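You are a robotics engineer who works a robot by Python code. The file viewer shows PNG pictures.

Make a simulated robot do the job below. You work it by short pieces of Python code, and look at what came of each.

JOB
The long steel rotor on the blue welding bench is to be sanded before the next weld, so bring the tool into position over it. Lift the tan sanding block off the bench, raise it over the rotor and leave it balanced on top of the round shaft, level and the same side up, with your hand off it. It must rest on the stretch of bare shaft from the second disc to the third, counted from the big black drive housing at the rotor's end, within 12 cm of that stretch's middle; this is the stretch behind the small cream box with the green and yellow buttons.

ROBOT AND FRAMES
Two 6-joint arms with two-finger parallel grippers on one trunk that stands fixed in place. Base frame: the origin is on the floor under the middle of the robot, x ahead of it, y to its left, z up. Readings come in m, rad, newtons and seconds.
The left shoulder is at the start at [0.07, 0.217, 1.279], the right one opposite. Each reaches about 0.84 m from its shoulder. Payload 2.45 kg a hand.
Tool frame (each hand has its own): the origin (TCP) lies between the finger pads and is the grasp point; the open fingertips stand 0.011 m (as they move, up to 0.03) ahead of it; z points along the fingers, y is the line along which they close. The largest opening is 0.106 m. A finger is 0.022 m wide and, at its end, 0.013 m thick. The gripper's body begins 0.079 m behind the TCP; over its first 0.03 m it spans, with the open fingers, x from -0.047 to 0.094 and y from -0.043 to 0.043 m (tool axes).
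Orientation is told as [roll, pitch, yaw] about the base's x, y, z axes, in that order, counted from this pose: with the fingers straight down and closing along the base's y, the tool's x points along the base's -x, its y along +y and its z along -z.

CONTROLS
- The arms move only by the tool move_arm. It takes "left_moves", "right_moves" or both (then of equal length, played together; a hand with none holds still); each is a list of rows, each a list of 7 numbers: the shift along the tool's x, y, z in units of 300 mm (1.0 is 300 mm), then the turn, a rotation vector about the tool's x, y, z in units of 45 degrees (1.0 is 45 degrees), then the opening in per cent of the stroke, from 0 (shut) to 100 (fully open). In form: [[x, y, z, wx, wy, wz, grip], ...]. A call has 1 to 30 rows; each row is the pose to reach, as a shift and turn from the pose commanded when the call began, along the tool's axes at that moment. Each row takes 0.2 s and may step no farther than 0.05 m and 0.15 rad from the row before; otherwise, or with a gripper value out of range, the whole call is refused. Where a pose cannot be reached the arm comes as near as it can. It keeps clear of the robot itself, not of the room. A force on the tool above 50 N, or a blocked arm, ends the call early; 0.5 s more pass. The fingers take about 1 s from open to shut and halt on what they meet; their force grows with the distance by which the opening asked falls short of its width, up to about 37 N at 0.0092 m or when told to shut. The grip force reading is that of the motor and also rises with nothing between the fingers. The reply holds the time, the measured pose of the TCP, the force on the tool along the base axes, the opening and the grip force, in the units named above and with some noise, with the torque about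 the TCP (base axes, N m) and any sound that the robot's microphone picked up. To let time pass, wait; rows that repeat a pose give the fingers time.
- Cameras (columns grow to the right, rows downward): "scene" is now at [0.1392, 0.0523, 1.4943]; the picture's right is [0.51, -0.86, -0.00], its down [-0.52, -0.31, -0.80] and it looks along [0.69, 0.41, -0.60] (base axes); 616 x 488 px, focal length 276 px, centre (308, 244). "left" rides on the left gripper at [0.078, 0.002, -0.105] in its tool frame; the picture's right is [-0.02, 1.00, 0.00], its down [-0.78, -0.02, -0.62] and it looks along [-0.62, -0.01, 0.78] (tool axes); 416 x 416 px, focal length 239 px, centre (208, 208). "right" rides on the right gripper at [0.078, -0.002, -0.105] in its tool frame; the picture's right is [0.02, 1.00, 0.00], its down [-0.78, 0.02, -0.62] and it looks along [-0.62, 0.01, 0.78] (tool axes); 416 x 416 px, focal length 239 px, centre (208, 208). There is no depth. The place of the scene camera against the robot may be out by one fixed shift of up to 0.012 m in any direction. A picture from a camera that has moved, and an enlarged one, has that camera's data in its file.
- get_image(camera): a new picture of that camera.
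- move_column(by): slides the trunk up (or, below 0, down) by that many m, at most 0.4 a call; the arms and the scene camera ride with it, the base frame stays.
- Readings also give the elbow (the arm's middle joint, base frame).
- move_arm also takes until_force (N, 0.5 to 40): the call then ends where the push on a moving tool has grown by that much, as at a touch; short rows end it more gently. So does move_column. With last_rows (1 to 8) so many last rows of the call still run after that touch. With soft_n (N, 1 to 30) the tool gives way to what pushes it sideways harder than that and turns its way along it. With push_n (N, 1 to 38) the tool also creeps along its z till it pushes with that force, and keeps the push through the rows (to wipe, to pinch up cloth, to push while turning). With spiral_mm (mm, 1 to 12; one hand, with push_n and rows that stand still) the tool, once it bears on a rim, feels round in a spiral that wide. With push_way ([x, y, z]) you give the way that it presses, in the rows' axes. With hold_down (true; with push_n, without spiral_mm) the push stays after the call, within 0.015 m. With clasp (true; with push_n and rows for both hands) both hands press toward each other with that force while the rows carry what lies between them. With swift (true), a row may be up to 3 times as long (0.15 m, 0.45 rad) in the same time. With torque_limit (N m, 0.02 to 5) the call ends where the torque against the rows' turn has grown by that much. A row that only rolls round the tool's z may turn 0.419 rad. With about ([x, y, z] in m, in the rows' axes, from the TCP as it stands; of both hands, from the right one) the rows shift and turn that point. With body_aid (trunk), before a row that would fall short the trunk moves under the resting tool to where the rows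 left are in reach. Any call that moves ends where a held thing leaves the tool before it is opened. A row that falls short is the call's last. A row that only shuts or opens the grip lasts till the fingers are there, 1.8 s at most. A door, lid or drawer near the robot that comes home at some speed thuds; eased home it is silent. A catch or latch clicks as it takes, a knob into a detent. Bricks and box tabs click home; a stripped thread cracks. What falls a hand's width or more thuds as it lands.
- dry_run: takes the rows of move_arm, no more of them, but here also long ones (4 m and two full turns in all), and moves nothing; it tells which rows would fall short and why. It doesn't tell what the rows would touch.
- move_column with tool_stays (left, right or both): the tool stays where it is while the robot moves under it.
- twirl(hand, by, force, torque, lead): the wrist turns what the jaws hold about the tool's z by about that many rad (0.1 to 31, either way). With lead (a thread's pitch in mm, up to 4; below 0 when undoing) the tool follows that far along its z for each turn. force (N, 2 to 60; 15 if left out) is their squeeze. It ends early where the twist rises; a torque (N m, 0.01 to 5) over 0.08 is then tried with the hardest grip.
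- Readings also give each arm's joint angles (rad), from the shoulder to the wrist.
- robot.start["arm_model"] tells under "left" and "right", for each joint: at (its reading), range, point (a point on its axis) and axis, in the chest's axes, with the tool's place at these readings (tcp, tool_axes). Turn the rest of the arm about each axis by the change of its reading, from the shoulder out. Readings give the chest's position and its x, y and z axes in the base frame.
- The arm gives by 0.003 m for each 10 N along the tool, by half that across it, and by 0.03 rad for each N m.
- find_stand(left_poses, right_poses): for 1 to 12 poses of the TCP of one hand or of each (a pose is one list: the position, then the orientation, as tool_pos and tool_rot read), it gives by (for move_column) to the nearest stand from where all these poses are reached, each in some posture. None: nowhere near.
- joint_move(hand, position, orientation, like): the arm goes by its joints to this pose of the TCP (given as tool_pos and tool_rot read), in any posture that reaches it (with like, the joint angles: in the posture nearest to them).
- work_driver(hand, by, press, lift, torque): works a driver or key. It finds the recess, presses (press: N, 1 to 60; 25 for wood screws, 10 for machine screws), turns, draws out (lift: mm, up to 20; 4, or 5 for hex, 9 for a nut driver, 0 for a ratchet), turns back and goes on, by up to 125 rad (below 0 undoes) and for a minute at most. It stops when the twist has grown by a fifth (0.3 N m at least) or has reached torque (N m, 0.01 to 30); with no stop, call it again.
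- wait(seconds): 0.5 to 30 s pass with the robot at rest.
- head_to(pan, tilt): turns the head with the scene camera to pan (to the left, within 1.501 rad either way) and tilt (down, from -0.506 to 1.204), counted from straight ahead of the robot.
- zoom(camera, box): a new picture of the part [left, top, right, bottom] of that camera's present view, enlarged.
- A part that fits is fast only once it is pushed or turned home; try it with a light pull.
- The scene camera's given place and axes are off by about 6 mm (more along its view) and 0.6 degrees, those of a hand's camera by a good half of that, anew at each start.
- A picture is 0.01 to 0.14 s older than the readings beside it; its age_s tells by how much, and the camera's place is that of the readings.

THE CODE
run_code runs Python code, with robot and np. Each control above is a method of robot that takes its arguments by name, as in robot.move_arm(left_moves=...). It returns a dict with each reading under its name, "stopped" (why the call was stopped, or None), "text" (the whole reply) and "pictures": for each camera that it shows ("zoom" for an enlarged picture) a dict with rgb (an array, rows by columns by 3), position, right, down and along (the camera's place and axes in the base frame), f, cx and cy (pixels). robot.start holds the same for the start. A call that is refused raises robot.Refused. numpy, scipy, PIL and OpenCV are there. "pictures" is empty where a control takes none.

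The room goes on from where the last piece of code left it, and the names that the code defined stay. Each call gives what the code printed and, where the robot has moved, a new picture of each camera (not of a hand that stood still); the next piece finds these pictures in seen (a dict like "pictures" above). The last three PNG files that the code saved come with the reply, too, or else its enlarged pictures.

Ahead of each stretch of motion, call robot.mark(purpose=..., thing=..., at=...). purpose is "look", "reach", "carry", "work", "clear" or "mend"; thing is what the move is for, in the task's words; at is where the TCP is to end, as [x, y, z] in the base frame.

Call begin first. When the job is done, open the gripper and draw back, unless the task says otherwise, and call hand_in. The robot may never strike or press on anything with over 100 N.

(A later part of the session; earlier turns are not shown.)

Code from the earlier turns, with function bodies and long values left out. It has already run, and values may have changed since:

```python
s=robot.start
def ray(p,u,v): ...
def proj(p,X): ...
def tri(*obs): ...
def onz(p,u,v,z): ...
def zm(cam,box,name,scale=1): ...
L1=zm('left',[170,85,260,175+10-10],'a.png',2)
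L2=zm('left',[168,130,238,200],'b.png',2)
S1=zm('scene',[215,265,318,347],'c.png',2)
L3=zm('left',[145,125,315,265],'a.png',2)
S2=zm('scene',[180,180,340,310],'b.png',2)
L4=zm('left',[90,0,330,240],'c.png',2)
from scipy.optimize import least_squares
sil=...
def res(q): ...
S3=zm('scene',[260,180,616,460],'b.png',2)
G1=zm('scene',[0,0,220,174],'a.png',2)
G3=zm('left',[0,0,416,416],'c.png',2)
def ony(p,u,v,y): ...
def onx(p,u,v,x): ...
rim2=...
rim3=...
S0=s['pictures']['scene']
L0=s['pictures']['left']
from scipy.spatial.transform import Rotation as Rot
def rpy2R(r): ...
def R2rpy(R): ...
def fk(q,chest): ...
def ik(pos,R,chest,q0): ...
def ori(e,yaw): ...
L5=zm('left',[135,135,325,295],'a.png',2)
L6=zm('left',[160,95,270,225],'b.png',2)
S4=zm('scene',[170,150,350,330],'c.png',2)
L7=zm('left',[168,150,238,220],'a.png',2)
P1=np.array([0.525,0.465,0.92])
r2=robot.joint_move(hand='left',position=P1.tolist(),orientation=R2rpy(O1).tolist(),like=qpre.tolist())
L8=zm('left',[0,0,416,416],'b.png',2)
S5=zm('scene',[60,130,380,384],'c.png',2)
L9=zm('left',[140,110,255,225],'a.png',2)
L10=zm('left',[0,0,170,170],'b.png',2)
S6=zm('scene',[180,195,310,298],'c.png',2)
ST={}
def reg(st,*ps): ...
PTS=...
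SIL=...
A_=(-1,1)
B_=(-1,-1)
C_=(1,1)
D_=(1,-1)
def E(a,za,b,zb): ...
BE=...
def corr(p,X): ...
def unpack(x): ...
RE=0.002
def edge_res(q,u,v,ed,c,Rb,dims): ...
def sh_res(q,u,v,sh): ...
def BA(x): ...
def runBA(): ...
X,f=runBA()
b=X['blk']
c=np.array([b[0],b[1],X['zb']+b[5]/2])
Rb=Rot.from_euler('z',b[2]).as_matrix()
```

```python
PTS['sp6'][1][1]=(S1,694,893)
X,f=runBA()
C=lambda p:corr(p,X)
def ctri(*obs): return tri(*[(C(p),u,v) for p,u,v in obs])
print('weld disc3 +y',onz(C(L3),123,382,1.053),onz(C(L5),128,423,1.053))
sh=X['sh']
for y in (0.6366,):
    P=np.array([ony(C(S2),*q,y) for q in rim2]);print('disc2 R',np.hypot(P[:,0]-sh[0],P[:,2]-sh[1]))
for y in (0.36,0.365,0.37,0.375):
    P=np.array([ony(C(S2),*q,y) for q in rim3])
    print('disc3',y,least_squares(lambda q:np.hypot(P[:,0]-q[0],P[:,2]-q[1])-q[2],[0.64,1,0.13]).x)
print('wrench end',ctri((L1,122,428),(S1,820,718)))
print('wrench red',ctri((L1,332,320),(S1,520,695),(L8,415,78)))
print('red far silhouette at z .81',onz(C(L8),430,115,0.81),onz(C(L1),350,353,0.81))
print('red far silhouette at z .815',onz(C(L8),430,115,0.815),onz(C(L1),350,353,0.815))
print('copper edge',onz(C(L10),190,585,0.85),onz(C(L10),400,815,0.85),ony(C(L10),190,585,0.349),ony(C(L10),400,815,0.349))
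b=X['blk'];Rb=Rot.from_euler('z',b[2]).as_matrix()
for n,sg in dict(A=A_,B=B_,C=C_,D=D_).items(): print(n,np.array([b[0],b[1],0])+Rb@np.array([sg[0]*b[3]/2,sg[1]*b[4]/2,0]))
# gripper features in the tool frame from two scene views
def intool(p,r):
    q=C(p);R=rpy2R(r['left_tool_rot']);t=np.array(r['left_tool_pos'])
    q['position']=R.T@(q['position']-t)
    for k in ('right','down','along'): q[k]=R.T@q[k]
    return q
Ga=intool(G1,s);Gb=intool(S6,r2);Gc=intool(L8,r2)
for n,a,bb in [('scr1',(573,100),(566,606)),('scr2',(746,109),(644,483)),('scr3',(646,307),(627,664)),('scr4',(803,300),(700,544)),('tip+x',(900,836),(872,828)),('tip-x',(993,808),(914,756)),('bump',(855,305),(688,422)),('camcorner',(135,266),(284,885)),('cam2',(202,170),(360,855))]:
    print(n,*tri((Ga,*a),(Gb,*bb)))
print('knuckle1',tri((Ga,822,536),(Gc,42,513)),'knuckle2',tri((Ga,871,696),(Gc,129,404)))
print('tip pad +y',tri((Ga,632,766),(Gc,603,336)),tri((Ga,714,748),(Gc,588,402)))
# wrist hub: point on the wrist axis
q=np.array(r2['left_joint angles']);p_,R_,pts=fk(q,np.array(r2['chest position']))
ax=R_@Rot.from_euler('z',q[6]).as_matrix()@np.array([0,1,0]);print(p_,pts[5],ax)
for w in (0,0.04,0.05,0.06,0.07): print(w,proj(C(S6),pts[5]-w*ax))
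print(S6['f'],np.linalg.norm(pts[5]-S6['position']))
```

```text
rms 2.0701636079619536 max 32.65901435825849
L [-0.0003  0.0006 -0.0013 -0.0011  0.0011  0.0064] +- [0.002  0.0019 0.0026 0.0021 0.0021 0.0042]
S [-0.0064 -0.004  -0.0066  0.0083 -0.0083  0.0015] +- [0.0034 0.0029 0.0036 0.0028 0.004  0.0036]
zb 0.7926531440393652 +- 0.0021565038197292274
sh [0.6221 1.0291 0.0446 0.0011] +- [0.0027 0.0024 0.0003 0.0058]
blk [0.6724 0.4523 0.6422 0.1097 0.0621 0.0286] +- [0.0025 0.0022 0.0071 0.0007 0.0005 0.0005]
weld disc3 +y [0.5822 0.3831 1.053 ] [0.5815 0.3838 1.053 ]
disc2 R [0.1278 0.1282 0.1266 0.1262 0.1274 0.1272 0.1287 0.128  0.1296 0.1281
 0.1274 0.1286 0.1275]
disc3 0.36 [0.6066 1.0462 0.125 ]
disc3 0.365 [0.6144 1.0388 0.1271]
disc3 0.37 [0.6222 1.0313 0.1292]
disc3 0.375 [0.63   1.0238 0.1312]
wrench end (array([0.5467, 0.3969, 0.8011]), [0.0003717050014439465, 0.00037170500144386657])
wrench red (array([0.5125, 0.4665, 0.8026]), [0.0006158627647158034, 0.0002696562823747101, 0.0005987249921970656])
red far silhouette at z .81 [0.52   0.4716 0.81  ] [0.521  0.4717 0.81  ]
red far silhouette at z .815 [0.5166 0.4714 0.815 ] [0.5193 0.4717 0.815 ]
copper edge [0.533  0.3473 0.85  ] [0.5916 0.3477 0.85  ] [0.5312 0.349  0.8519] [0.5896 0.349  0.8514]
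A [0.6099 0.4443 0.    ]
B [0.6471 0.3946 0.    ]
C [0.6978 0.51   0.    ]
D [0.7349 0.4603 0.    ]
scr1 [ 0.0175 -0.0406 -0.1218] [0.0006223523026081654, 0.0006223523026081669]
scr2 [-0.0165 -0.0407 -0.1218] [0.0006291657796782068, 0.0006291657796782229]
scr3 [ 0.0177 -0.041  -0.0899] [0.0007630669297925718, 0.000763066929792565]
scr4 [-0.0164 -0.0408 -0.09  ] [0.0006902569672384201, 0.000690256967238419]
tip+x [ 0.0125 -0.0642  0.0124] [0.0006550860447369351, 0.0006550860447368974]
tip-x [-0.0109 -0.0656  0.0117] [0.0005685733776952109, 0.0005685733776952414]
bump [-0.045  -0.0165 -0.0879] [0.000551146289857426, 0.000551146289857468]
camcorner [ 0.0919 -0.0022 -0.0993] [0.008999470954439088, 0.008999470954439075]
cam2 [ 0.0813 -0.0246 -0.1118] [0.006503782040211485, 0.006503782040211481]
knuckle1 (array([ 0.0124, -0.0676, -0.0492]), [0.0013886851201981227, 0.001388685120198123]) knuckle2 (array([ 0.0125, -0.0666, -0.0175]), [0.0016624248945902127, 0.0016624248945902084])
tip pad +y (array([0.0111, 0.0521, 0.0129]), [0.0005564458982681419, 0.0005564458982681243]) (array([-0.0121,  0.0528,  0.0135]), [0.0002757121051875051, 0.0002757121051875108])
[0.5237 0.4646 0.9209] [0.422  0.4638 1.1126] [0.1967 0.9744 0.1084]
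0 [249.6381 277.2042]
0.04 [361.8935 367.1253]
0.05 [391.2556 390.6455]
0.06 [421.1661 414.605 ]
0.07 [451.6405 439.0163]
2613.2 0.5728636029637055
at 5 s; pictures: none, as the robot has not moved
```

```python
PTS['sp7']=(None,PTS['sp7'][1]);X,f=runBA()
from scipy.interpolate import PchipInterpolator
def boxpts(x,y,z,n=7): return np.array([[a,b_,c_] for a in np.linspace(*x,n) for b_ in np.linspace(*y,n) for c_ in np.linspace(*z,n)])
def cyl(c,ax,r,h,n=24,m=7):
    ax=ax/np.linalg.norm(ax);u=np.cross(ax,[0.3,0.5,0.81]);u/=np.linalg.norm(u);v=np.cross(ax,u)
    return np.array([c+ax*t+r*(np.cos(a)*u+np.sin(a)*v) for t in np.linspace(*h,m) for a in np.linspace(0,2*np.pi,n,endpoint=False)])
def tipadv(gap): return np.sqrt(0.062**2-(gap/2-0.008)**2)-0.0426
def hand_parts(gap):
    a=tipadv(gap);g=gap/2
    fing=np.vstack([boxpts((-.012,.012),(sg*g,sg*(g+.013)),(-.013+a,.013+a),4) for sg in(1,-1)]+[boxpts((-.013,.013),(sg*g,sg*(g+.022)),(-.056+a,-.01+a),4) for sg in(1,-1)])
    body=np.vstack([boxpts((-.028,.028),(-.043,.043),(-.135,-.079)),boxpts((-.047,-.028),(-.022,.022),(-.13,-.085),4),cyl(np.zeros(3),np.array([0,0,1.]),0.04,(-.217,-.13))])
    cb=boxpts((-.014,.014),(-.016,.016),(-.028,0),4);cam=np.array([.078,.002,-.105])+cb[:,:1]*np.array([.78,0,.62])+cb[:,1:2]*np.array([0,1,0])+cb[:,2:]*np.array([-.62,0,.78])
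    return dict(fing=fing,body=body,cam=cam)
def sdbox(P,lo,hi):
    d=np.maximum(np.array(lo)-P,P-np.array(hi));return np.linalg.norm(np.maximum(d,0),axis=1)+np.minimum(d.max(1),0)
def obst(P):
    sh=X['sh'];rad=np.hypot(P[:,0]-sh[0],P[:,2]-sh[1]);o={}
    o['shaft']=rad-sh[2]
    for n,(a,b_) in dict(d3=(.368,.382),d2=(.6366,.651)).items(): o[n]=sdbox(np.c_[rad,P[:,1]],(-1,a),(.129,b_))
    o['bench']=P[:,2]-X['zb'];o['copper']=sdbox(P,(.515,-1,.7),(.9,.349,.853))
    a=np.array([.55,.392,.802]);b_=np.array([.465,.565,.802]);t=np.clip((P-a)@(b_-a)/((b_-a)@(b_-a)),0,1);o['wrench']=np.linalg.norm(P-a-t[:,None]*(b_-a),axis=1)-.014
    return o
def clear(pos,R,gap,q,chest,extra=None):
    q,err,m=ik(pos,R,chest,q);_,_,pts=fk(q,chest)
    parts={k:v@R.T+pos for k,v in hand_parts(gap).items()}
    if extra is not None: parts['block']=extra@R.T+pos
    ax=R@Rot.from_euler('z',q[6]).as_matrix()@np.array([0,1,0])
    parts['hub']=cyl(pts[5],ax,.037,(-.043,.043));v=pts[3]-pts[5];parts['fore']=cyl(pts[5],v,.043,(0.03,.32),m=15)
    out={}
    for k,P in parts.items():
        for n,d in obst(P).items():
            if n not in out or d.min()<out[n][0]: out[n]=(d.min(),k)
    return q,err,m,out
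def path(way,vmax=0.02,wmax=5,ease=True,n=None):
    W=np.array(way,float) # x y z e yaw grip
    seg=np.maximum(np.linalg.norm(np.diff(W[:,:3],axis=0),axis=1)/vmax,np.abs(np.diff(W[:,3:5],axis=0)).max(1)/wmax)+1e-6
    T=np.r_[0,np.cumsum(seg)];sp=PchipInterpolator(T,W)
    n=n or max(2,int(np.ceil(T[-1]*(1.3 if ease else 1))));u=np.arange(1,n+1)/n
    if ease: u=0.4*u+0.6*(3*u**2-2*u**3)
    return sp(u*T[-1])
CUR=np.array([*P1,62,0,100.])
def rows(Pth):
    R0_=ori(CUR[3],CUR[4]);out=[]
    for w in Pth:
        out.append([*(R0_.T@(w[:3]-CUR[:3])/0.3),*(Rot.from_matrix(R0_.T@ori(w[3],w[4])).as_rotvec()/(np.pi/4)),float(np.clip(w[5],0,100))])
    return np.array(out).tolist()
def check(Pth,r,extra=None,gap=None):
    q=np.array(r['left_joint angles'])
    for w in Pth:
        q,err,m,o=clear(w[:3],ori(w[3],w[4]),gap or w[5]*.00106,q,np.array(r['chest position']),extra)
        print(w.round(3),'J2 %.2f err %.3f'%(q[1],err),' '.join('%s:%d(%s)'%(n,1000*d,k) for n,(d,k) in o.items() if d<0.035))
def go(Pth,**kw):
    global CUR
    r=robot.move_arm(left_moves=rows(Pth),**kw);CUR=np.array(Pth[-1]);print('stopped:',r['stopped']);print('\n'.join(l for l in r['text'].split('\n') if not l.startswith(('right','chest ax','head','trunk'))));return r
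Pa=path([CUR,[0.572,0.457,0.862,54,-2,100],[0.622,0.444,0.828,50,-3,100]])
check(Pa,r2);print()
Pb=path([Pa[-1],[0.647,0.442,0.816,50,-3,100]],0.008);check(Pb,r2);print()
Pc=path([Pb[-1],[0.645,0.449,0.816,50,-3,100],[0.613,0.5,0.816,50,0,100]],0.008);check(Pc,r2)
print(robot.dry_run(left_moves=rows(np.vstack([Pa,Pb,Pc])))['text'])
```

```text
rms 0.43204590591329556 max 2.285224875557295
L [-0.0003  0.0006 -0.0019 -0.0004  0.0014  0.0041] +- [0.002  0.002  0.0028 0.0021 0.0021 0.0038]
S [-0.006  -0.0049 -0.0073  0.0071 -0.009  -0.0003] +- [0.0033 0.0029 0.0038 0.0027 0.0039 0.0033]
zb 0.7922330063422767 +- 0.0021740913361871623
sh [ 0.6217  1.0289  0.0447 -0.0018] +- [0.0028 0.0024 0.0003 0.0053]
blk [0.6722 0.4523 0.6447 0.1097 0.0621 0.0287] +- [0.0026 0.0022 0.007  0.0007 0.0005 0.0005]
[  0.53    0.464   0.912  60.868  -0.283 100.   ] J2 1.23 err 0.000 d3:7(fing)
[  0.538   0.463   0.901  59.219  -0.695 100.   ] J2 1.16 err 0.000 d3:6(fing)
[  0.548   0.462   0.887  57.319  -1.17  100.   ] J2 1.08 err 0.000 d3:5(fing)
[  0.561   0.459   0.873  55.423  -1.644 100.   ] J2 0.99 err 0.000 d3:4(fing)
[  0.574   0.457   0.86   53.743  -2.064 100.   ] J2 0.90 err 0.000 d3:8(fing) copper:33(fing) wrench:31(fing)
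[  0.589   0.453   0.848  52.323  -2.419 100.   ] J2 0.82 err 0.000 d3:12(fing) copper:29(fing) wrench:30(fing)
[  0.603   0.45    0.839  51.206  -2.698 100.   ] J2 0.76 err 0.000 d3:17(fing) bench:29(fing) copper:25(fing)
[  0.614   0.446   0.832  50.436  -2.891 100.   ] J2 0.70 err 0.000 d3:20(fing) bench:22(fing) copper:22(fing)
[  0.622   0.444   0.828  50.     -3.    100.   ] J2 0.67 err 0.000 d3:20(body) bench:18(fing) copper:19(fing) wrench:31(cam)

[  0.626   0.444   0.826  50.     -3.    100.   ] J2 0.66 err 0.000 d3:20(body) bench:16(fing) copper:19(fing) wrench:29(cam)
[  0.631   0.443   0.824  50.     -3.    100.   ] J2 0.64 err 0.000 d3:19(body) bench:13(fing) copper:19(fing) wrench:25(cam)
[  0.638   0.443   0.82   50.     -3.    100.   ] J2 0.62 err 0.000 d3:19(body) bench:10(fing) copper:18(fing) wrench:21(cam)
[  0.643   0.442   0.818  50.     -3.    100.   ] J2 0.60 err 0.000 shaft:34(body) d3:19(body) bench:7(fing) copper:18(fing) wrench:18(cam)
[  0.647   0.442   0.816  50.     -3.    100.   ] J2 0.59 err 0.000 shaft:32(body) d3:18(body) bench:6(fing) copper:17(fing) wrench:16(cam)

[  0.646   0.445   0.816  50.     -3.    100.   ] J2 0.60 err 0.000 shaft:33(body) d3:22(body) bench:6(fing) copper:21(fing) wrench:16(cam)
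[  0.645   0.45    0.816  50.     -2.999 100.   ] J2 0.61 err 0.000 shaft:34(body) d3:26(body) bench:6(fing) copper:25(fing) wrench:16(cam)
[  0.642   0.456   0.816  50.     -2.949 100.   ] J2 0.62 err 0.000 d3:32(body) bench:6(fing) copper:31(fing) wrench:16(cam)
[  0.639   0.462   0.816  50.     -2.806 100.   ] J2 0.64 err 0.000 d3:33(fing) bench:6(fing) wrench:16(cam)
[  0.636   0.469   0.816  50.     -2.553 100.   ] J2 0.65 err 0.000 bench:6(fing) wrench:16(cam)
[  0.632   0.476   0.816  50.     -2.192 100.   ] J2 0.67 err 0.000 bench:6(fing) wrench:16(cam)
[  0.628   0.483   0.816  50.     -1.743 100.   ] J2 0.69 err 0.000 bench:6(fing) wrench:16(cam)
[  0.623   0.489   0.816  50.     -1.245 100.   ] J2 0.71 err 0.000 bench:6(fing) wrench:16(cam)
[  0.619   0.494   0.816  50.     -0.748 100.   ] J2 0.73 err 0.000 bench:6(fing) wrench:16(cam)
[  0.616   0.497   0.816  50.     -0.313 100.   ] J2 0.74 err 0.000 bench:6(fing) wrench:16(cam)
[  0.613   0.5     0.816  50.     -0.    100.   ] J2 0.75 err 0.000 bench:6(fing) wrench:16(cam)
every row is in reach
at 5 s; pictures: scene
```

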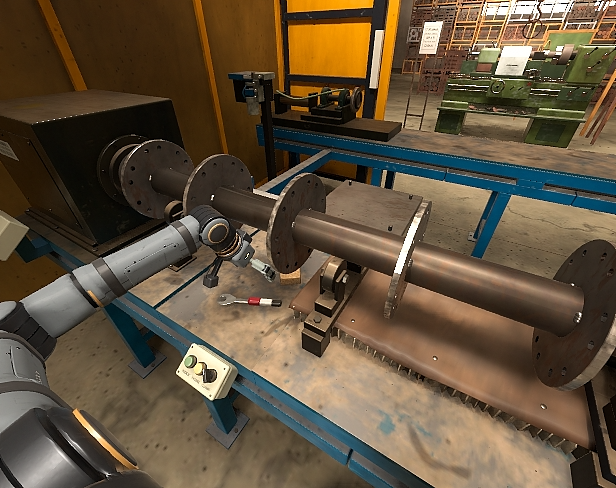

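```python
Pa=path([CUR,[0.55,0.468,0.868,56,-1,100],[0.59,0.455,0.838,52,-2.5,100],[0.622,0.444,0.828,50,-3,100]])
check(Pa,r2)
r3=go(Pa)
L11=zm('left',[60,90,360,390],'a.png',2)
S7=zm('scene',[190,200,320,303],'b.png',2)
reg('L3',L11);reg('S3',S7)
```

```text
[  0.527   0.466   0.911  61.047  -0.1   100.   ] J2 1.25 err 0.000 d3:9(fing)
[  0.532   0.467   0.899  59.668  -0.283 100.   ] J2 1.21 err 0.000 d3:10(fing)
[  0.539   0.468   0.885  58.048  -0.556 100.   ] J2 1.15 err 0.000 d3:13(fing)
[  0.548   0.468   0.871  56.363  -0.912 100.   ] J2 1.07 err 0.000 d3:16(fing)
[  0.559   0.466   0.858  54.75   -1.4   100.   ] J2 0.98 err 0.000 d3:19(fing) wrench:25(fing)
[  0.574   0.461   0.847  53.285  -2.013 100.   ] J2 0.89 err 0.000 d3:20(fing) wrench:19(fing)
[  0.589   0.455   0.838  52.055  -2.484 100.   ] J2 0.81 err 0.000 d3:21(fing) bench:28(fing) copper:31(fing) wrench:25(fing)
[  0.603   0.451   0.833  51.097  -2.752 100.   ] J2 0.75 err 0.000 d3:22(fing) bench:23(fing) copper:26(fing) wrench:31(fing)
[  0.614   0.447   0.83   50.413  -2.919 100.   ] J2 0.70 err 0.000 d3:23(body) bench:19(fing) copper:22(fing)
[  0.622   0.444   0.828  50.     -3.    100.   ] J2 0.67 err 0.000 d3:20(body) bench:18(fing) copper:19(fing) wrench:31(cam)
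stopped: None
time: 7.7
left_tool_pos: [0.622, 0.4442, 0.8268]
left_tool_rot: [-0.002, -0.697, -0.05]
left_contact_force: [0.1, 1.0, 0.1]
left_torque: [0.02, -0.01, 0.0]
left_finger_gap: 0.106
left_grasp_force: 0.1
left_joint angles: [0.279, 0.681, 0.0, 1.429, 0.766, -1.049, -0.161]
left_elbow: [0.1632, 0.4045, 0.9644]
left joints allow a turn about the tool's z of: [2.793, -3.142]
chest position: [0.0018, 0.0006, 1.1772]
at 8 s; pictures: scene, left, a.png, b.png
```

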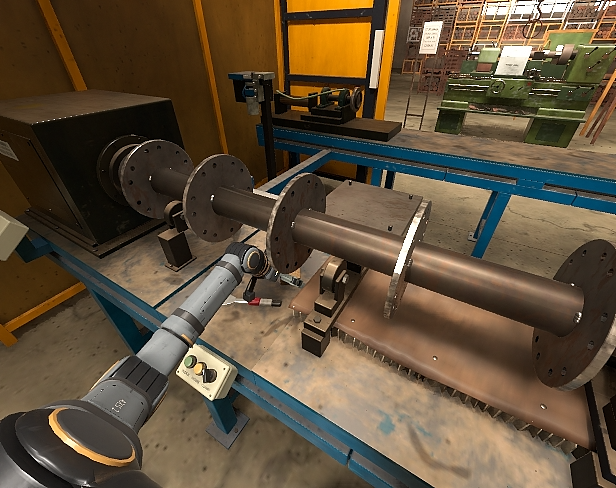

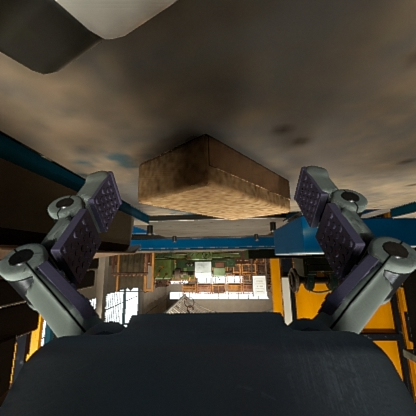

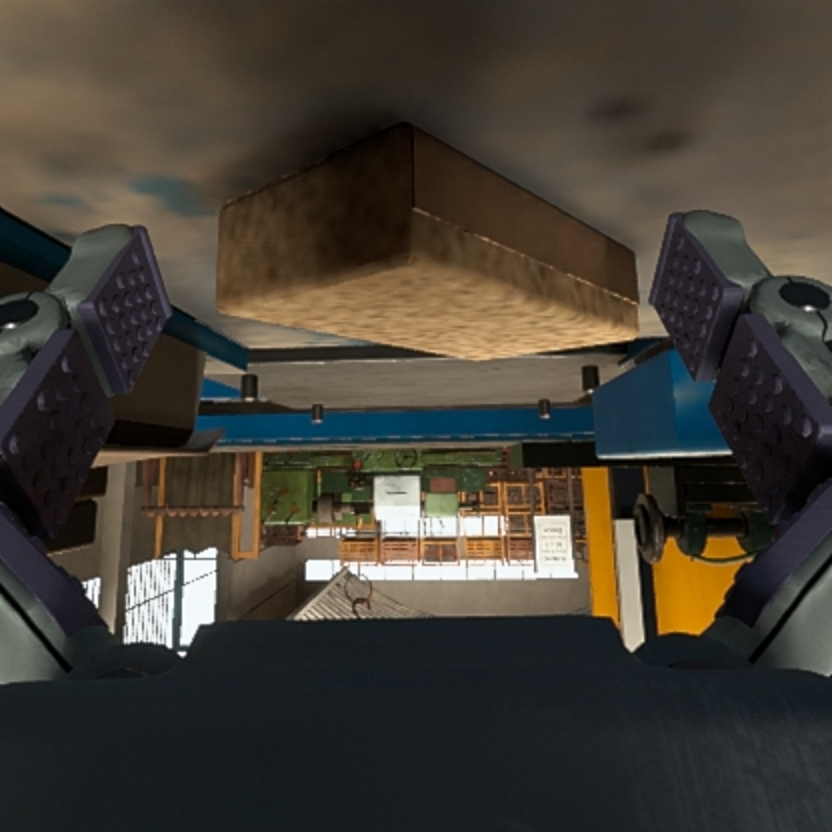

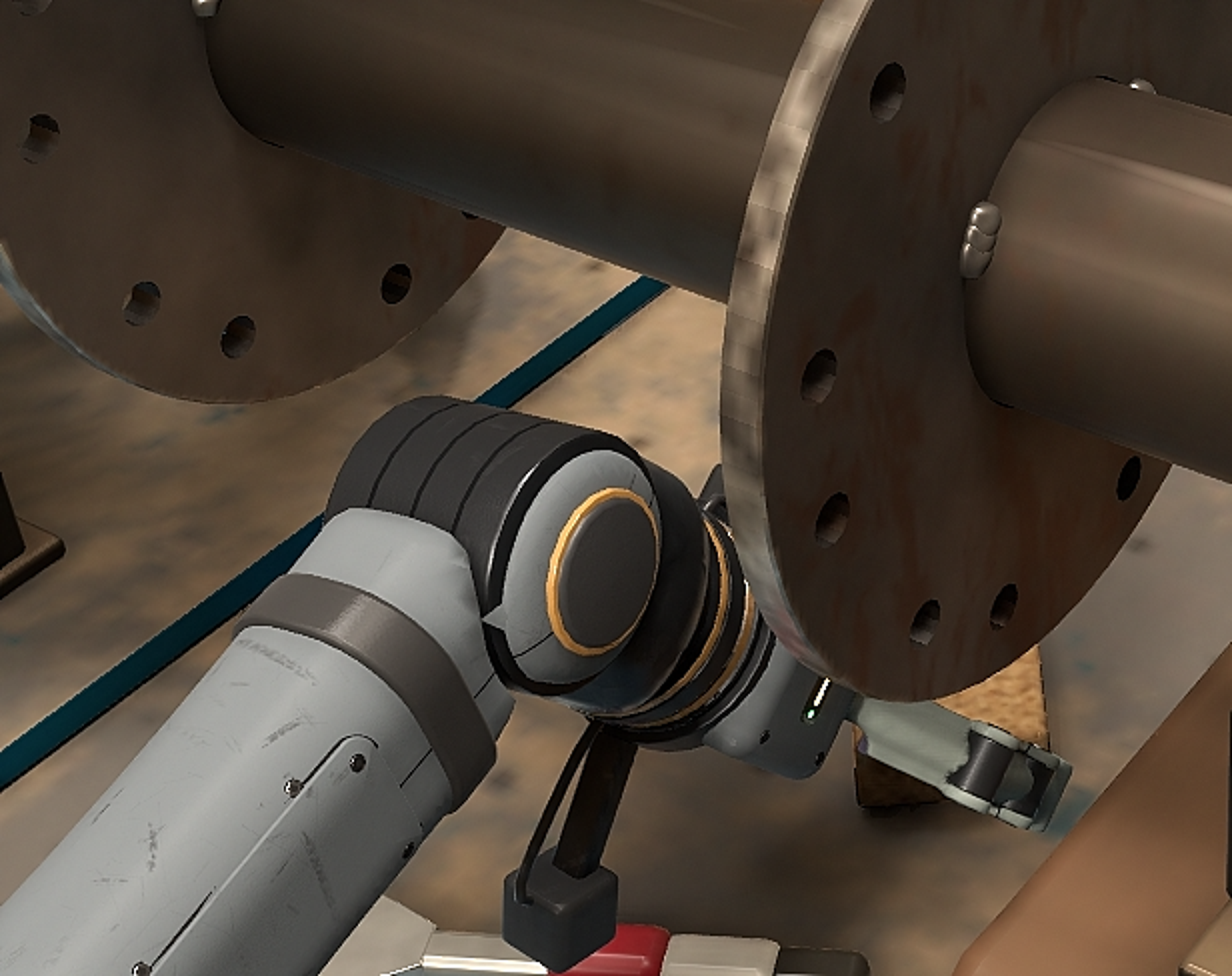

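```python
PTS['spot1'][1].append((L11,617,109));PTS['spot2'][1].append((L11,668,141))
BE+=[(L11,219,260,E(B_,1,B_,-1)),(L11,637.5,290,E(C_,1,C_,-1)),(L11,300,171,E(A_,-1,B_,-1)),(L11,520,186,E(A_,-1,C_,-1)),(L11,350,337,E(B_,1,D_,1)),(L11,570,349,E(D_,1,C_,1))]
X,f=runBA()
b=X['blk'];Rb=Rot.from_euler('z',b[2]).as_matrix()
for n,sg in dict(A=A_,B=B_,C=C_,D=D_).items(): print(n,np.array([b[0],b[1],0])+Rb@np.array([sg[0]*b[3]/2,sg[1]*b[4]/2,0]))
```

```text
rms 0.4378218895457226 max 2.2909710078614203
L [-0.0002  0.0003 -0.0029  0.0003  0.001   0.0043] +- [0.002  0.0019 0.0028 0.0022 0.0018 0.0037]
S [-0.0065 -0.0049 -0.008   0.0066 -0.0094  0.0003] +- [0.0033 0.0028 0.0038 0.0027 0.0038 0.0033]
zb 0.79303316606515 +- 0.001882053366351244
sh [ 0.6204  1.0293  0.0446 -0.0015] +- [0.0027 0.0023 0.0003 0.0052]
blk [0.6704 0.4522 0.6449 0.1094 0.0621 0.0288] +- [0.0026 0.0021 0.0067 0.0007 0.0005 0.0004]
A [0.608  0.4441 0.    ]
B [0.6453 0.3945 0.    ]
C [0.6954 0.5099 0.    ]
D [0.7327 0.4603 0.    ]
at 8 s; pictures: none, as the robot has not moved
```

```python
Pb=path([CUR,[0.646,0.442,0.816,50,-3,100]],0.008)
Pc=path([Pb[-1],[0.645,0.449,0.816,50,-3,100],[0.616,0.498,0.816,50,1,100]],0.008)
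robot.mark(purpose='work',thing='tan sanding block',at=[0.616,0.498,0.816])
r4=go(np.vstack([Pb,Pc]))
L12=zm('left',[60,90,360,390],'a.png',2)
S8=zm('scene',[190,200,320,303],'b.png',2)
reg('L4',L12);reg('S4',S8)
```

```text
stopped: None
time: 11.4
left_tool_pos: [0.6145, 0.4986, 0.815]
left_tool_rot: [-0.002, -0.698, 0.016]
left_contact_force: [-0.7, 0.1, 1.4]
left_torque: [0.01, 0.02, -0.04]
left_finger_gap: 0.106
left_grasp_force: 0.2
left_joint angles: [0.281, 0.75, 0.0, 1.311, 0.845, -0.969, -0.195]
left_elbow: [0.1612, 0.4205, 0.9775]
left joints allow a turn about the tool's z of: [2.793, -3.142]
chest position: [0.0017, 0.0007, 1.1772]
at 11 s; pictures: scene, left, a.png, b.png
```

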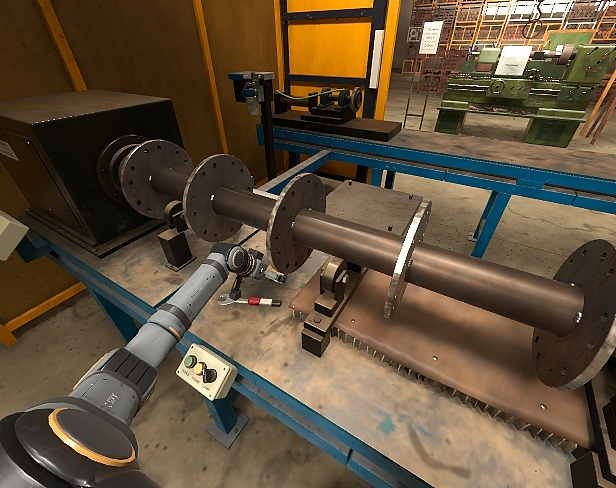

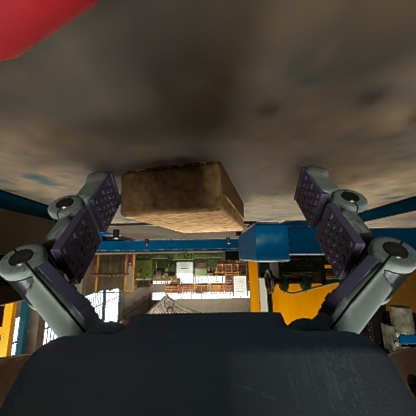

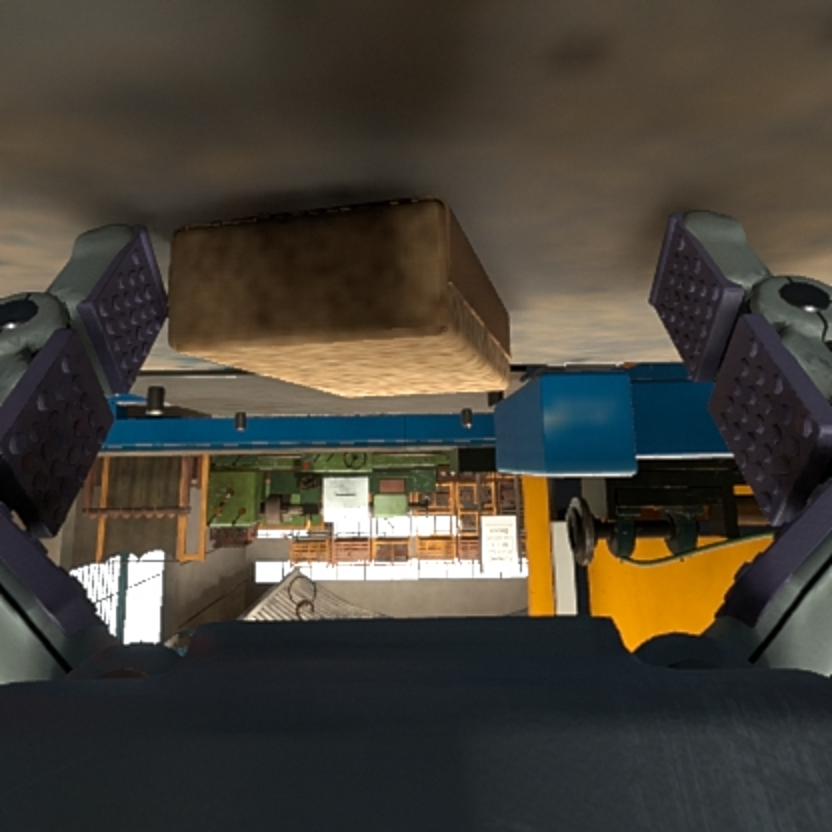

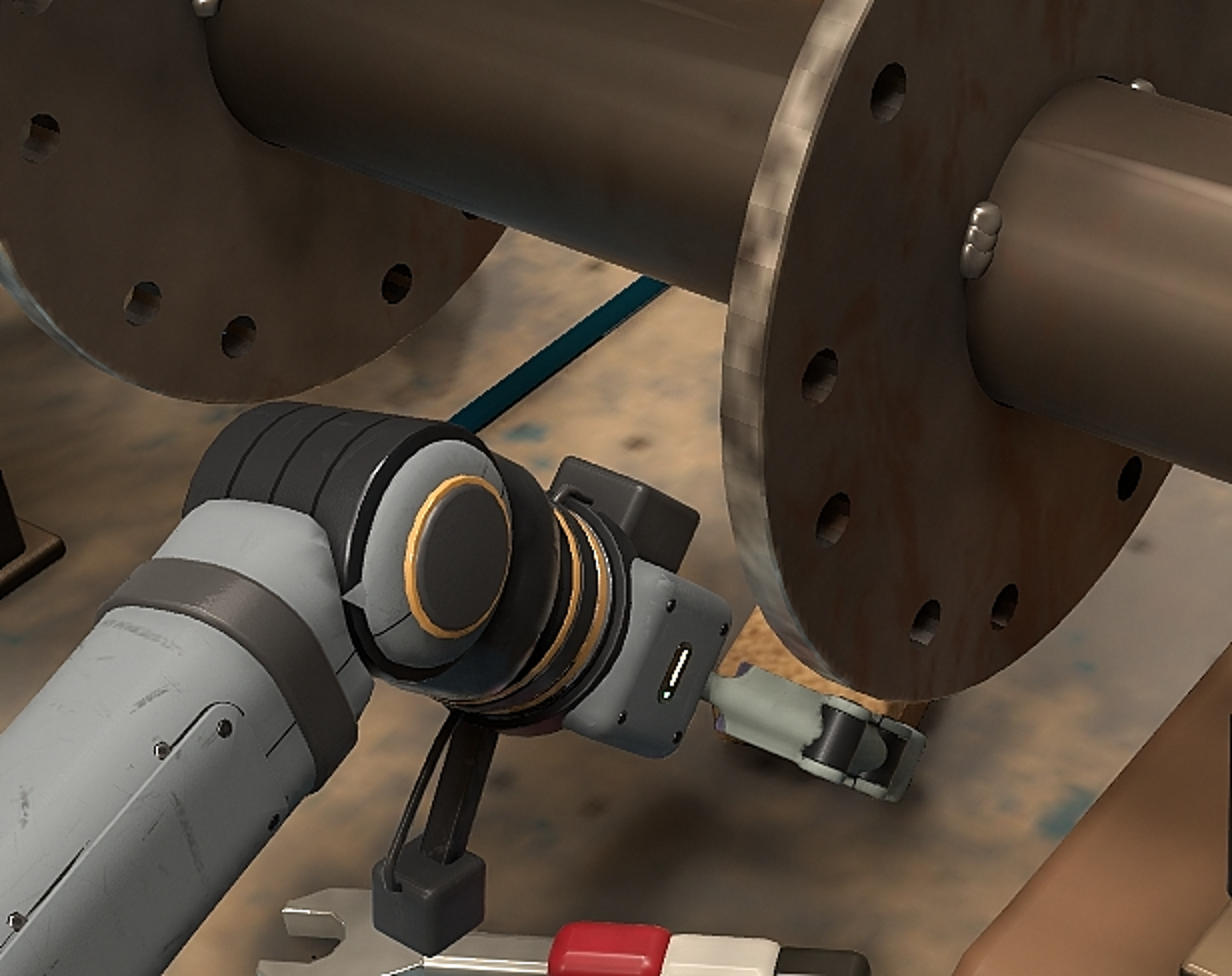

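```python
BE2=[(L12,169.5,290,E(B_,1,B_,-1)),(L12,510,350,E(C_,1,C_,-1)),(L12,220,222,E(A_,-1,B_,-1)),(L12,400,200,E(A_,-1,B_,-1)),(L12,478,257,E(A_,-1,C_,-1)),(L12,260,374,E(B_,1,D_,1)),(L12,430,394,E(D_,1,C_,1))]
dims=X['blk'][3:]
ff=least_squares(lambda b:[edge_res(C(p),u,v,ed,np.array([b[0],b[1],X['zb']+dims[2]/2]),Rot.from_euler('z',b[2]).as_matrix(),dims)*p['f'] for p,u,v,ed in BE2],[0.67,0.48,0.2])
b2=ff.x;print(b2,np.degrees(b2[2]),ff.fun)
ax=np.array([np.cos(b2[2]),np.sin(b2[2])])
for back,e in ((0.02,45),(0.03,45),(0.035,44)):
    g=b2[:2]-back*ax
    check(np.array([[*g,0.8225,e,np.degrees(b2[2]),58]]),r4)
```

```text
[0.6699 0.4897 0.2699] 15.465859827299605 [ 1.1476 -0.3881 -0.6105 -0.814   1.6741  0.3054  1.2934]
[ 0.651  0.484  0.822 45.    15.466 58.   ] J2 0.58 err 0.000 d3:13(hub) bench:1(fing) wrench:11(cam)
[ 0.641  0.482  0.822 45.    15.466 58.   ] J2 0.60 err 0.000 d3:11(hub) bench:1(fing) wrench:12(cam)
[ 0.636  0.48   0.822 44.    15.466 58.   ] J2 0.62 err 0.000 d3:10(hub) bench:1(fing) wrench:11(cam)
at 11 s; pictures: none, as the robot has not moved
```

```python
g=b2[:2]-0.012*ax
Pg=path([CUR,[0.632,0.487,0.823,48,7,100],[*g,0.826,46,15,88]],0.012,3.5)
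check(Pg,r4)
cl=np.array([[*Pg[-1][:5],v] for v in (74,62,52,52)])
check(cl[1:2],r4,gap=0.06)
robot.mark(purpose='reach',thing='tan sanding block',at=[*g.tolist(),0.826])
r5=go(np.vstack([Pg,cl]))
L13=zm('left',[40,40,376,376],'a.png',2)
S9=zm('scene',[190,200,320,303],'b.png',2)
reg('L5',L13);reg('S5',S9)
```

```text
[  0.62    0.494   0.818  49.439   2.551 100.   ] J2 0.72 err 0.000 bench:7(fing) wrench:17(cam)
[  0.626   0.489   0.821  48.599   5.035 100.   ] J2 0.70 err 0.000 bench:10(fing) wrench:19(cam)
[ 0.635  0.487  0.824 47.719  7.989 99.747] J2 0.66 err 0.000 bench:12(fing) wrench:19(cam)
[ 0.644  0.487  0.825 46.929 10.946 96.439] J2 0.63 err 0.000 d3:30(hub) bench:12(fing) wrench:18(cam)
[ 0.653  0.487  0.826 46.333 13.44  91.568] J2 0.59 err 0.000 shaft:30(body) d3:22(hub) bench:11(fing) wrench:18(cam)
[ 0.658  0.487  0.826 46.    15.    88.   ] J2 0.57 err 0.000 shaft:26(body) d3:16(hub) bench:11(fing) wrench:18(cam)
[ 0.658  0.487  0.826 46.    15.    62.   ] J2 0.57 err 0.000 shaft:26(body) d3:16(hub) bench:4(fing) wrench:18(cam)
stopped: None
time: 14.7
left_tool_pos: [0.6579, 0.4862, 0.8256]
left_tool_rot: [0.0, -0.762, 0.257]
left_contact_force: [0.4, 0.0, -0.1]
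left_mean force: [0.12, -0.21, -0.07]
left_torque: [-0.02, 0.02, -0.04]
left_finger_gap: 0.0622
left_grasp_force: 21.4
left_joint angles: [0.403, 0.581, 0.0, 1.274, 0.456, -0.96, 0.113]
left_elbow: [0.1952, 0.3809, 0.9593]
left joints allow a turn about the tool's z of: [3.142, -2.793]
chest position: [0.0026, 0.0024, 1.1772]
at 15 s; pictures: scene, left, a.png, b.png
```

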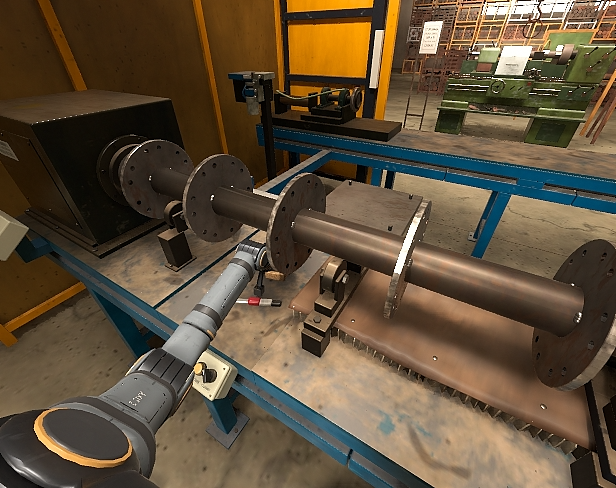

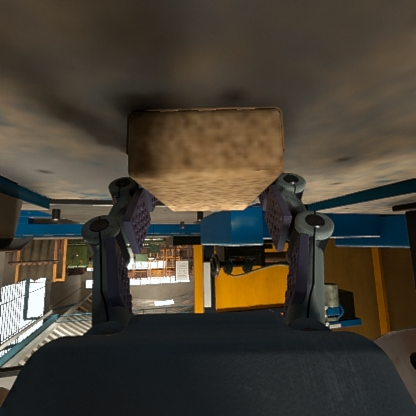

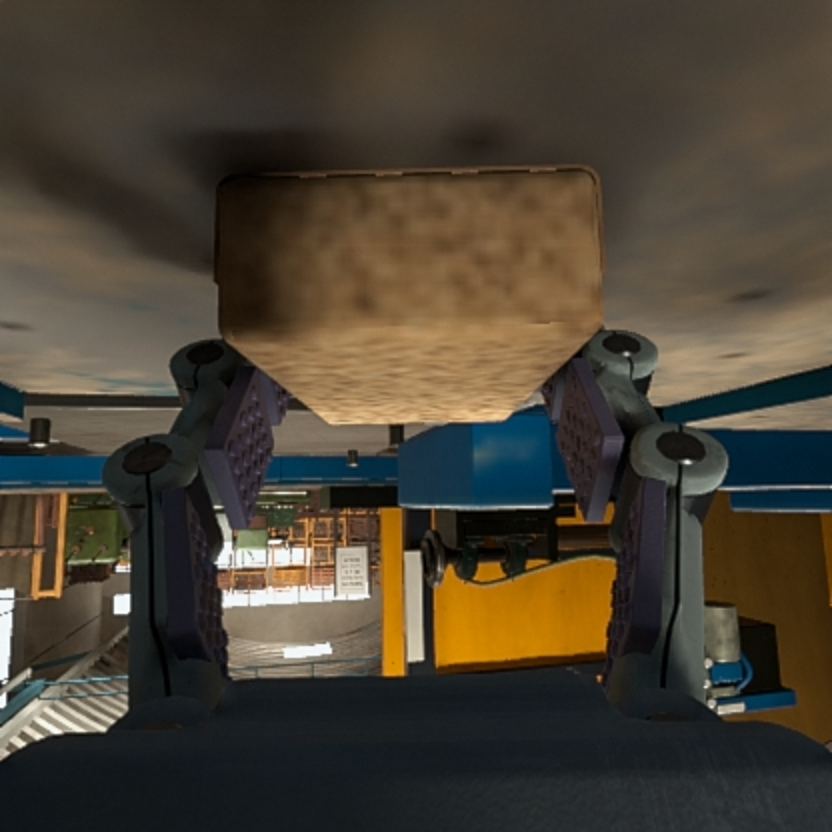

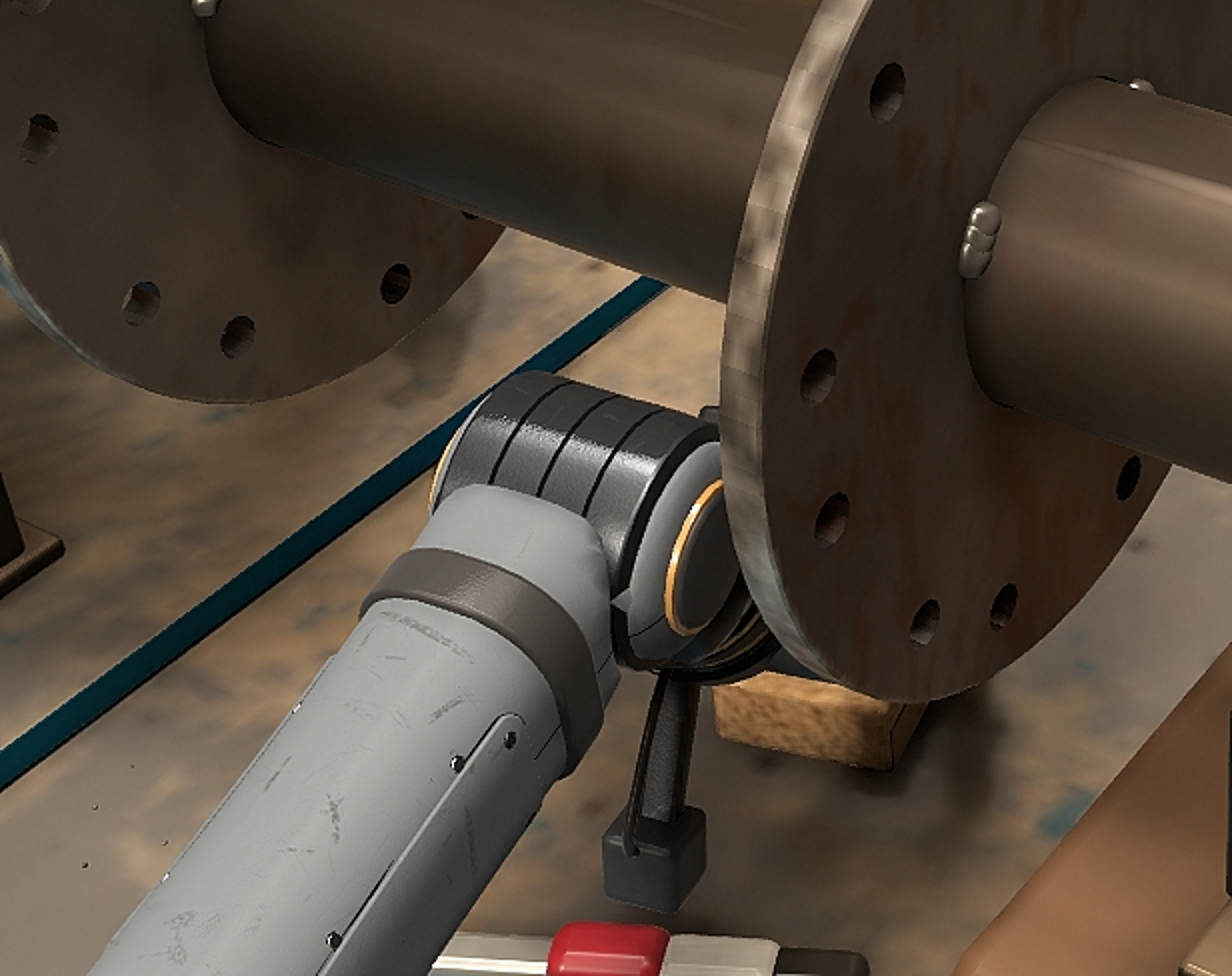

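```python
Rg=rpy2R(r5['left_tool_rot']);tg=np.array(r5['left_tool_pos'])
Rb2=Rot.from_euler('z',b2[2]).as_matrix();cb2=np.array([b2[0],b2[1],X['zb']+dims[2]/2])
BT=(boxpts((-.055,.055),(-.032,.032),(-.0145,.0145),9)@Rb2.T+cb2-tg)@Rg
Pl=path([CUR,[0.635,0.484,0.843,47,13,52],[0.565,0.478,0.885,57,8,52],[0.527,0.475,0.96,69,4,52],[0.50,0.477,1.05,72,2,52],[0.512,0.488,1.115,66,0.5,52],[0.565,0.505,1.14,55,0,52]],0.022,5)
print(len(Pl));check(Pl,r5,BT,0.062)
print(robot.dry_run(left_moves=rows(Pl))['text'])
```

```text
25
[ 0.652  0.486  0.831 46.152 14.445 52.   ] J2 0.60 err 0.000 shaft:27(body) d3:18(hub) bench:4(block) wrench:22(cam)
[ 0.644  0.485  0.837 46.494 13.746 52.   ] J2 0.62 err 0.000 shaft:25(body) d3:20(hub) bench:10(block) wrench:29(cam)
[ 0.634  0.484  0.844 47.049 12.937 52.   ] J2 0.66 err 0.000 shaft:23(body) d3:22(hub) bench:16(block)
[ 0.622  0.483  0.851 48.07  12.033 52.   ] J2 0.71 err 0.000 shaft:22(body) d3:24(hub) bench:22(block)
[ 0.608  0.482  0.858 49.771 11.038 52.   ] J2 0.77 err 0.000 shaft:25(body) d3:27(hub) bench:28(block) wrench:33(block)
[ 0.592  0.48   0.866 52.064  9.984 52.   ] J2 0.83 err 0.000 shaft:27(body) d3:30(hub) bench:33(block) wrench:29(block)
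[ 0.576  0.479  0.875 54.723  8.904 52.   ] J2 0.90 err 0.000 shaft:30(body) d3:33(hub) wrench:33(block)
[ 0.563  0.478  0.887 57.404  7.84  52.   ] J2 0.96 err 0.000 shaft:30(body)
[ 0.552  0.477  0.903 60.578  6.745 52.   ] J2 1.01 err 0.000 shaft:27(body)
[ 0.543  0.476  0.921 64.141  5.655 52.   ] J2 1.04 err 0.000 shaft:26(body)
[ 0.534  0.475  0.942 67.288  4.675 52.   ] J2 1.05 err 0.000 shaft:30(body)
[ 0.526  0.475  0.962 69.14   3.922 52.   ] J2 1.07 err 0.000 
[ 0.518  0.475  0.983 70.205  3.373 52.   ] J2 1.12 err 0.000 
[ 0.51   0.476  1.003 71.083  2.929 52.   ] J2 1.16 err 0.000 shaft:31(block)
[ 0.503  0.476  1.024 71.696  2.532 52.   ] J2 1.18 err 0.000 shaft:22(block)
[ 0.5    0.477  1.044 71.984  2.127 52.   ] J2 1.16 err 0.000 shaft:17(block)
[ 0.501  0.478  1.065 71.592  1.662 52.   ] J2 1.13 err 0.000 shaft:14(block)
[ 0.503  0.481  1.086 70.012  1.168 52.   ] J2 1.12 err 0.000 shaft:16(block)
[ 0.508  0.485  1.104 67.895  0.749 52.   ] J2 1.11 err 0.000 shaft:19(block)
[ 0.513  0.488  1.116 65.8    0.481 52.   ] J2 1.11 err 0.000 shaft:19(block)
[ 0.521  0.492  1.124 63.588  0.303 52.   ] J2 1.09 err 0.000 shaft:17(block)
[ 0.532  0.496  1.131 61.186  0.165 52.   ] J2 1.07 err 0.000 shaft:16(block)
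[ 0.544  0.499  1.136 58.834  0.072 52.   ] J2 1.04 err 0.000 shaft:17(block)
[ 0.556  0.502  1.139 56.724  0.021 52.   ] J2 1.02 err 0.000 shaft:20(block)
[ 0.565  0.505  1.14  55.    -0.    52.   ] J2 1.00 err 0.000 shaft:23(block)
every row is in reach
at 15 s; pictures: scene
```

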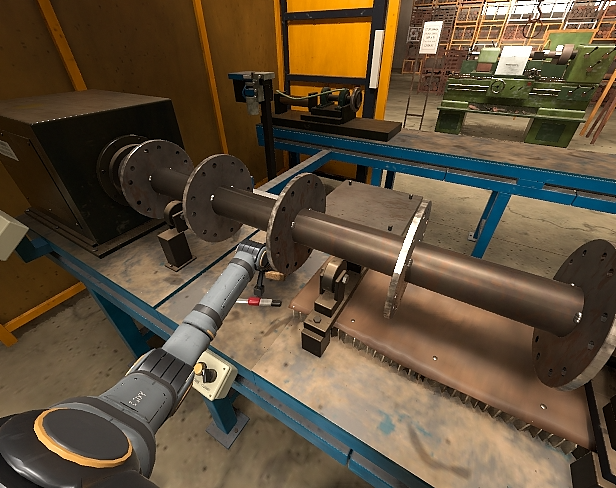

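```python
Pl=path([CUR,[0.635,0.484,0.842,46.5,13,52],[0.565,0.478,0.885,56,8,52],[0.523,0.475,0.96,68,4,52],[0.493,0.477,1.055,71,2,52],[0.508,0.488,1.12,65,0.5,52],[0.563,0.505,1.142,55,0,52]],0.023,5)
check(Pl[10:],r5,BT,0.062)
d=robot.dry_run(left_moves=rows(Pl))['text'];print(d)
assert 'every row is in reach' in d
robot.mark(purpose='carry',thing='tan sanding block',at=[0.608,0.509,1.107])
r6=go(Pl)
L14=zm('left',[0,0,416,416],'a.png',2)
S10=zm('scene',[170,130,330,257],'b.png',2)
L15=zm('left',[90,0,326,236],'c.png',2)
reg('L6',L14,L15);reg('S6',S10)
```

```text
[ 0.53   0.475  0.944 66.562  4.577 52.   ] J2 1.11 err 0.000 
[ 0.521  0.475  0.965 68.248  3.863 52.   ] J2 1.15 err 0.000 
[ 0.512  0.475  0.985 69.268  3.343 52.   ] J2 1.21 err 0.000 
[ 0.504  0.476  1.006 70.104  2.923 52.   ] J2 1.27 err 0.000 shaft:32(block)
[ 0.497  0.476  1.027 70.691  2.544 52.   ] J2 1.30 err 0.000 shaft:25(block)
[ 0.493  0.477  1.048 70.978  2.154 52.   ] J2 1.29 err 0.000 shaft:22(block)
[ 0.494  0.478  1.068 70.651  1.699 52.   ] J2 1.23 err 0.000 shaft:21(block)
[ 0.497  0.481  1.09  69.088  1.199 52.   ] J2 1.20 err 0.000 shaft:23(block)
[ 0.502  0.485  1.108 66.962  0.767 52.   ] J2 1.17 err 0.000 shaft:25(block)
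[ 0.508  0.488  1.121 64.883  0.488 52.   ] J2 1.16 err 0.000 shaft:24(block)
[ 0.517  0.492  1.128 62.8    0.308 52.   ] J2 1.13 err 0.000 shaft:23(block)
[ 0.529  0.496  1.135 60.594  0.168 52.   ] J2 1.10 err 0.000 shaft:21(block)
[ 0.542  0.499  1.139 58.46   0.073 52.   ] J2 1.06 err 0.000 shaft:21(block)
[ 0.553  0.502  1.141 56.554  0.021 52.   ] J2 1.03 err 0.000 shaft:23(block)
[ 0.563  0.505  1.142 55.     0.    52.   ] J2 1.01 err 0.000 shaft:25(block)
every row is in reach
stopped: None
time: 20.2
left_tool_pos: [0.564, 0.5058, 1.1418]
left_tool_rot: [0.003, -0.604, -0.004]
left_contact_force: [-0.2, 0.6, -0.6]
left_torque: [-0.03, 0.02, -0.02]
left_finger_gap: 0.0622
left_grasp_force: 21.1
left_joint angles: [0.848, 1.011, 0.0, 1.531, 1.002, -1.791, -0.038]
left_elbow: [0.2094, 0.4715, 1.0978]
left joints allow a turn about the tool's z of: [2.967, -2.967]
chest position: [0.0027, 0.0027, 1.1772]
at 20 s; pictures: scene, left, a.png, b.png, c.png
```

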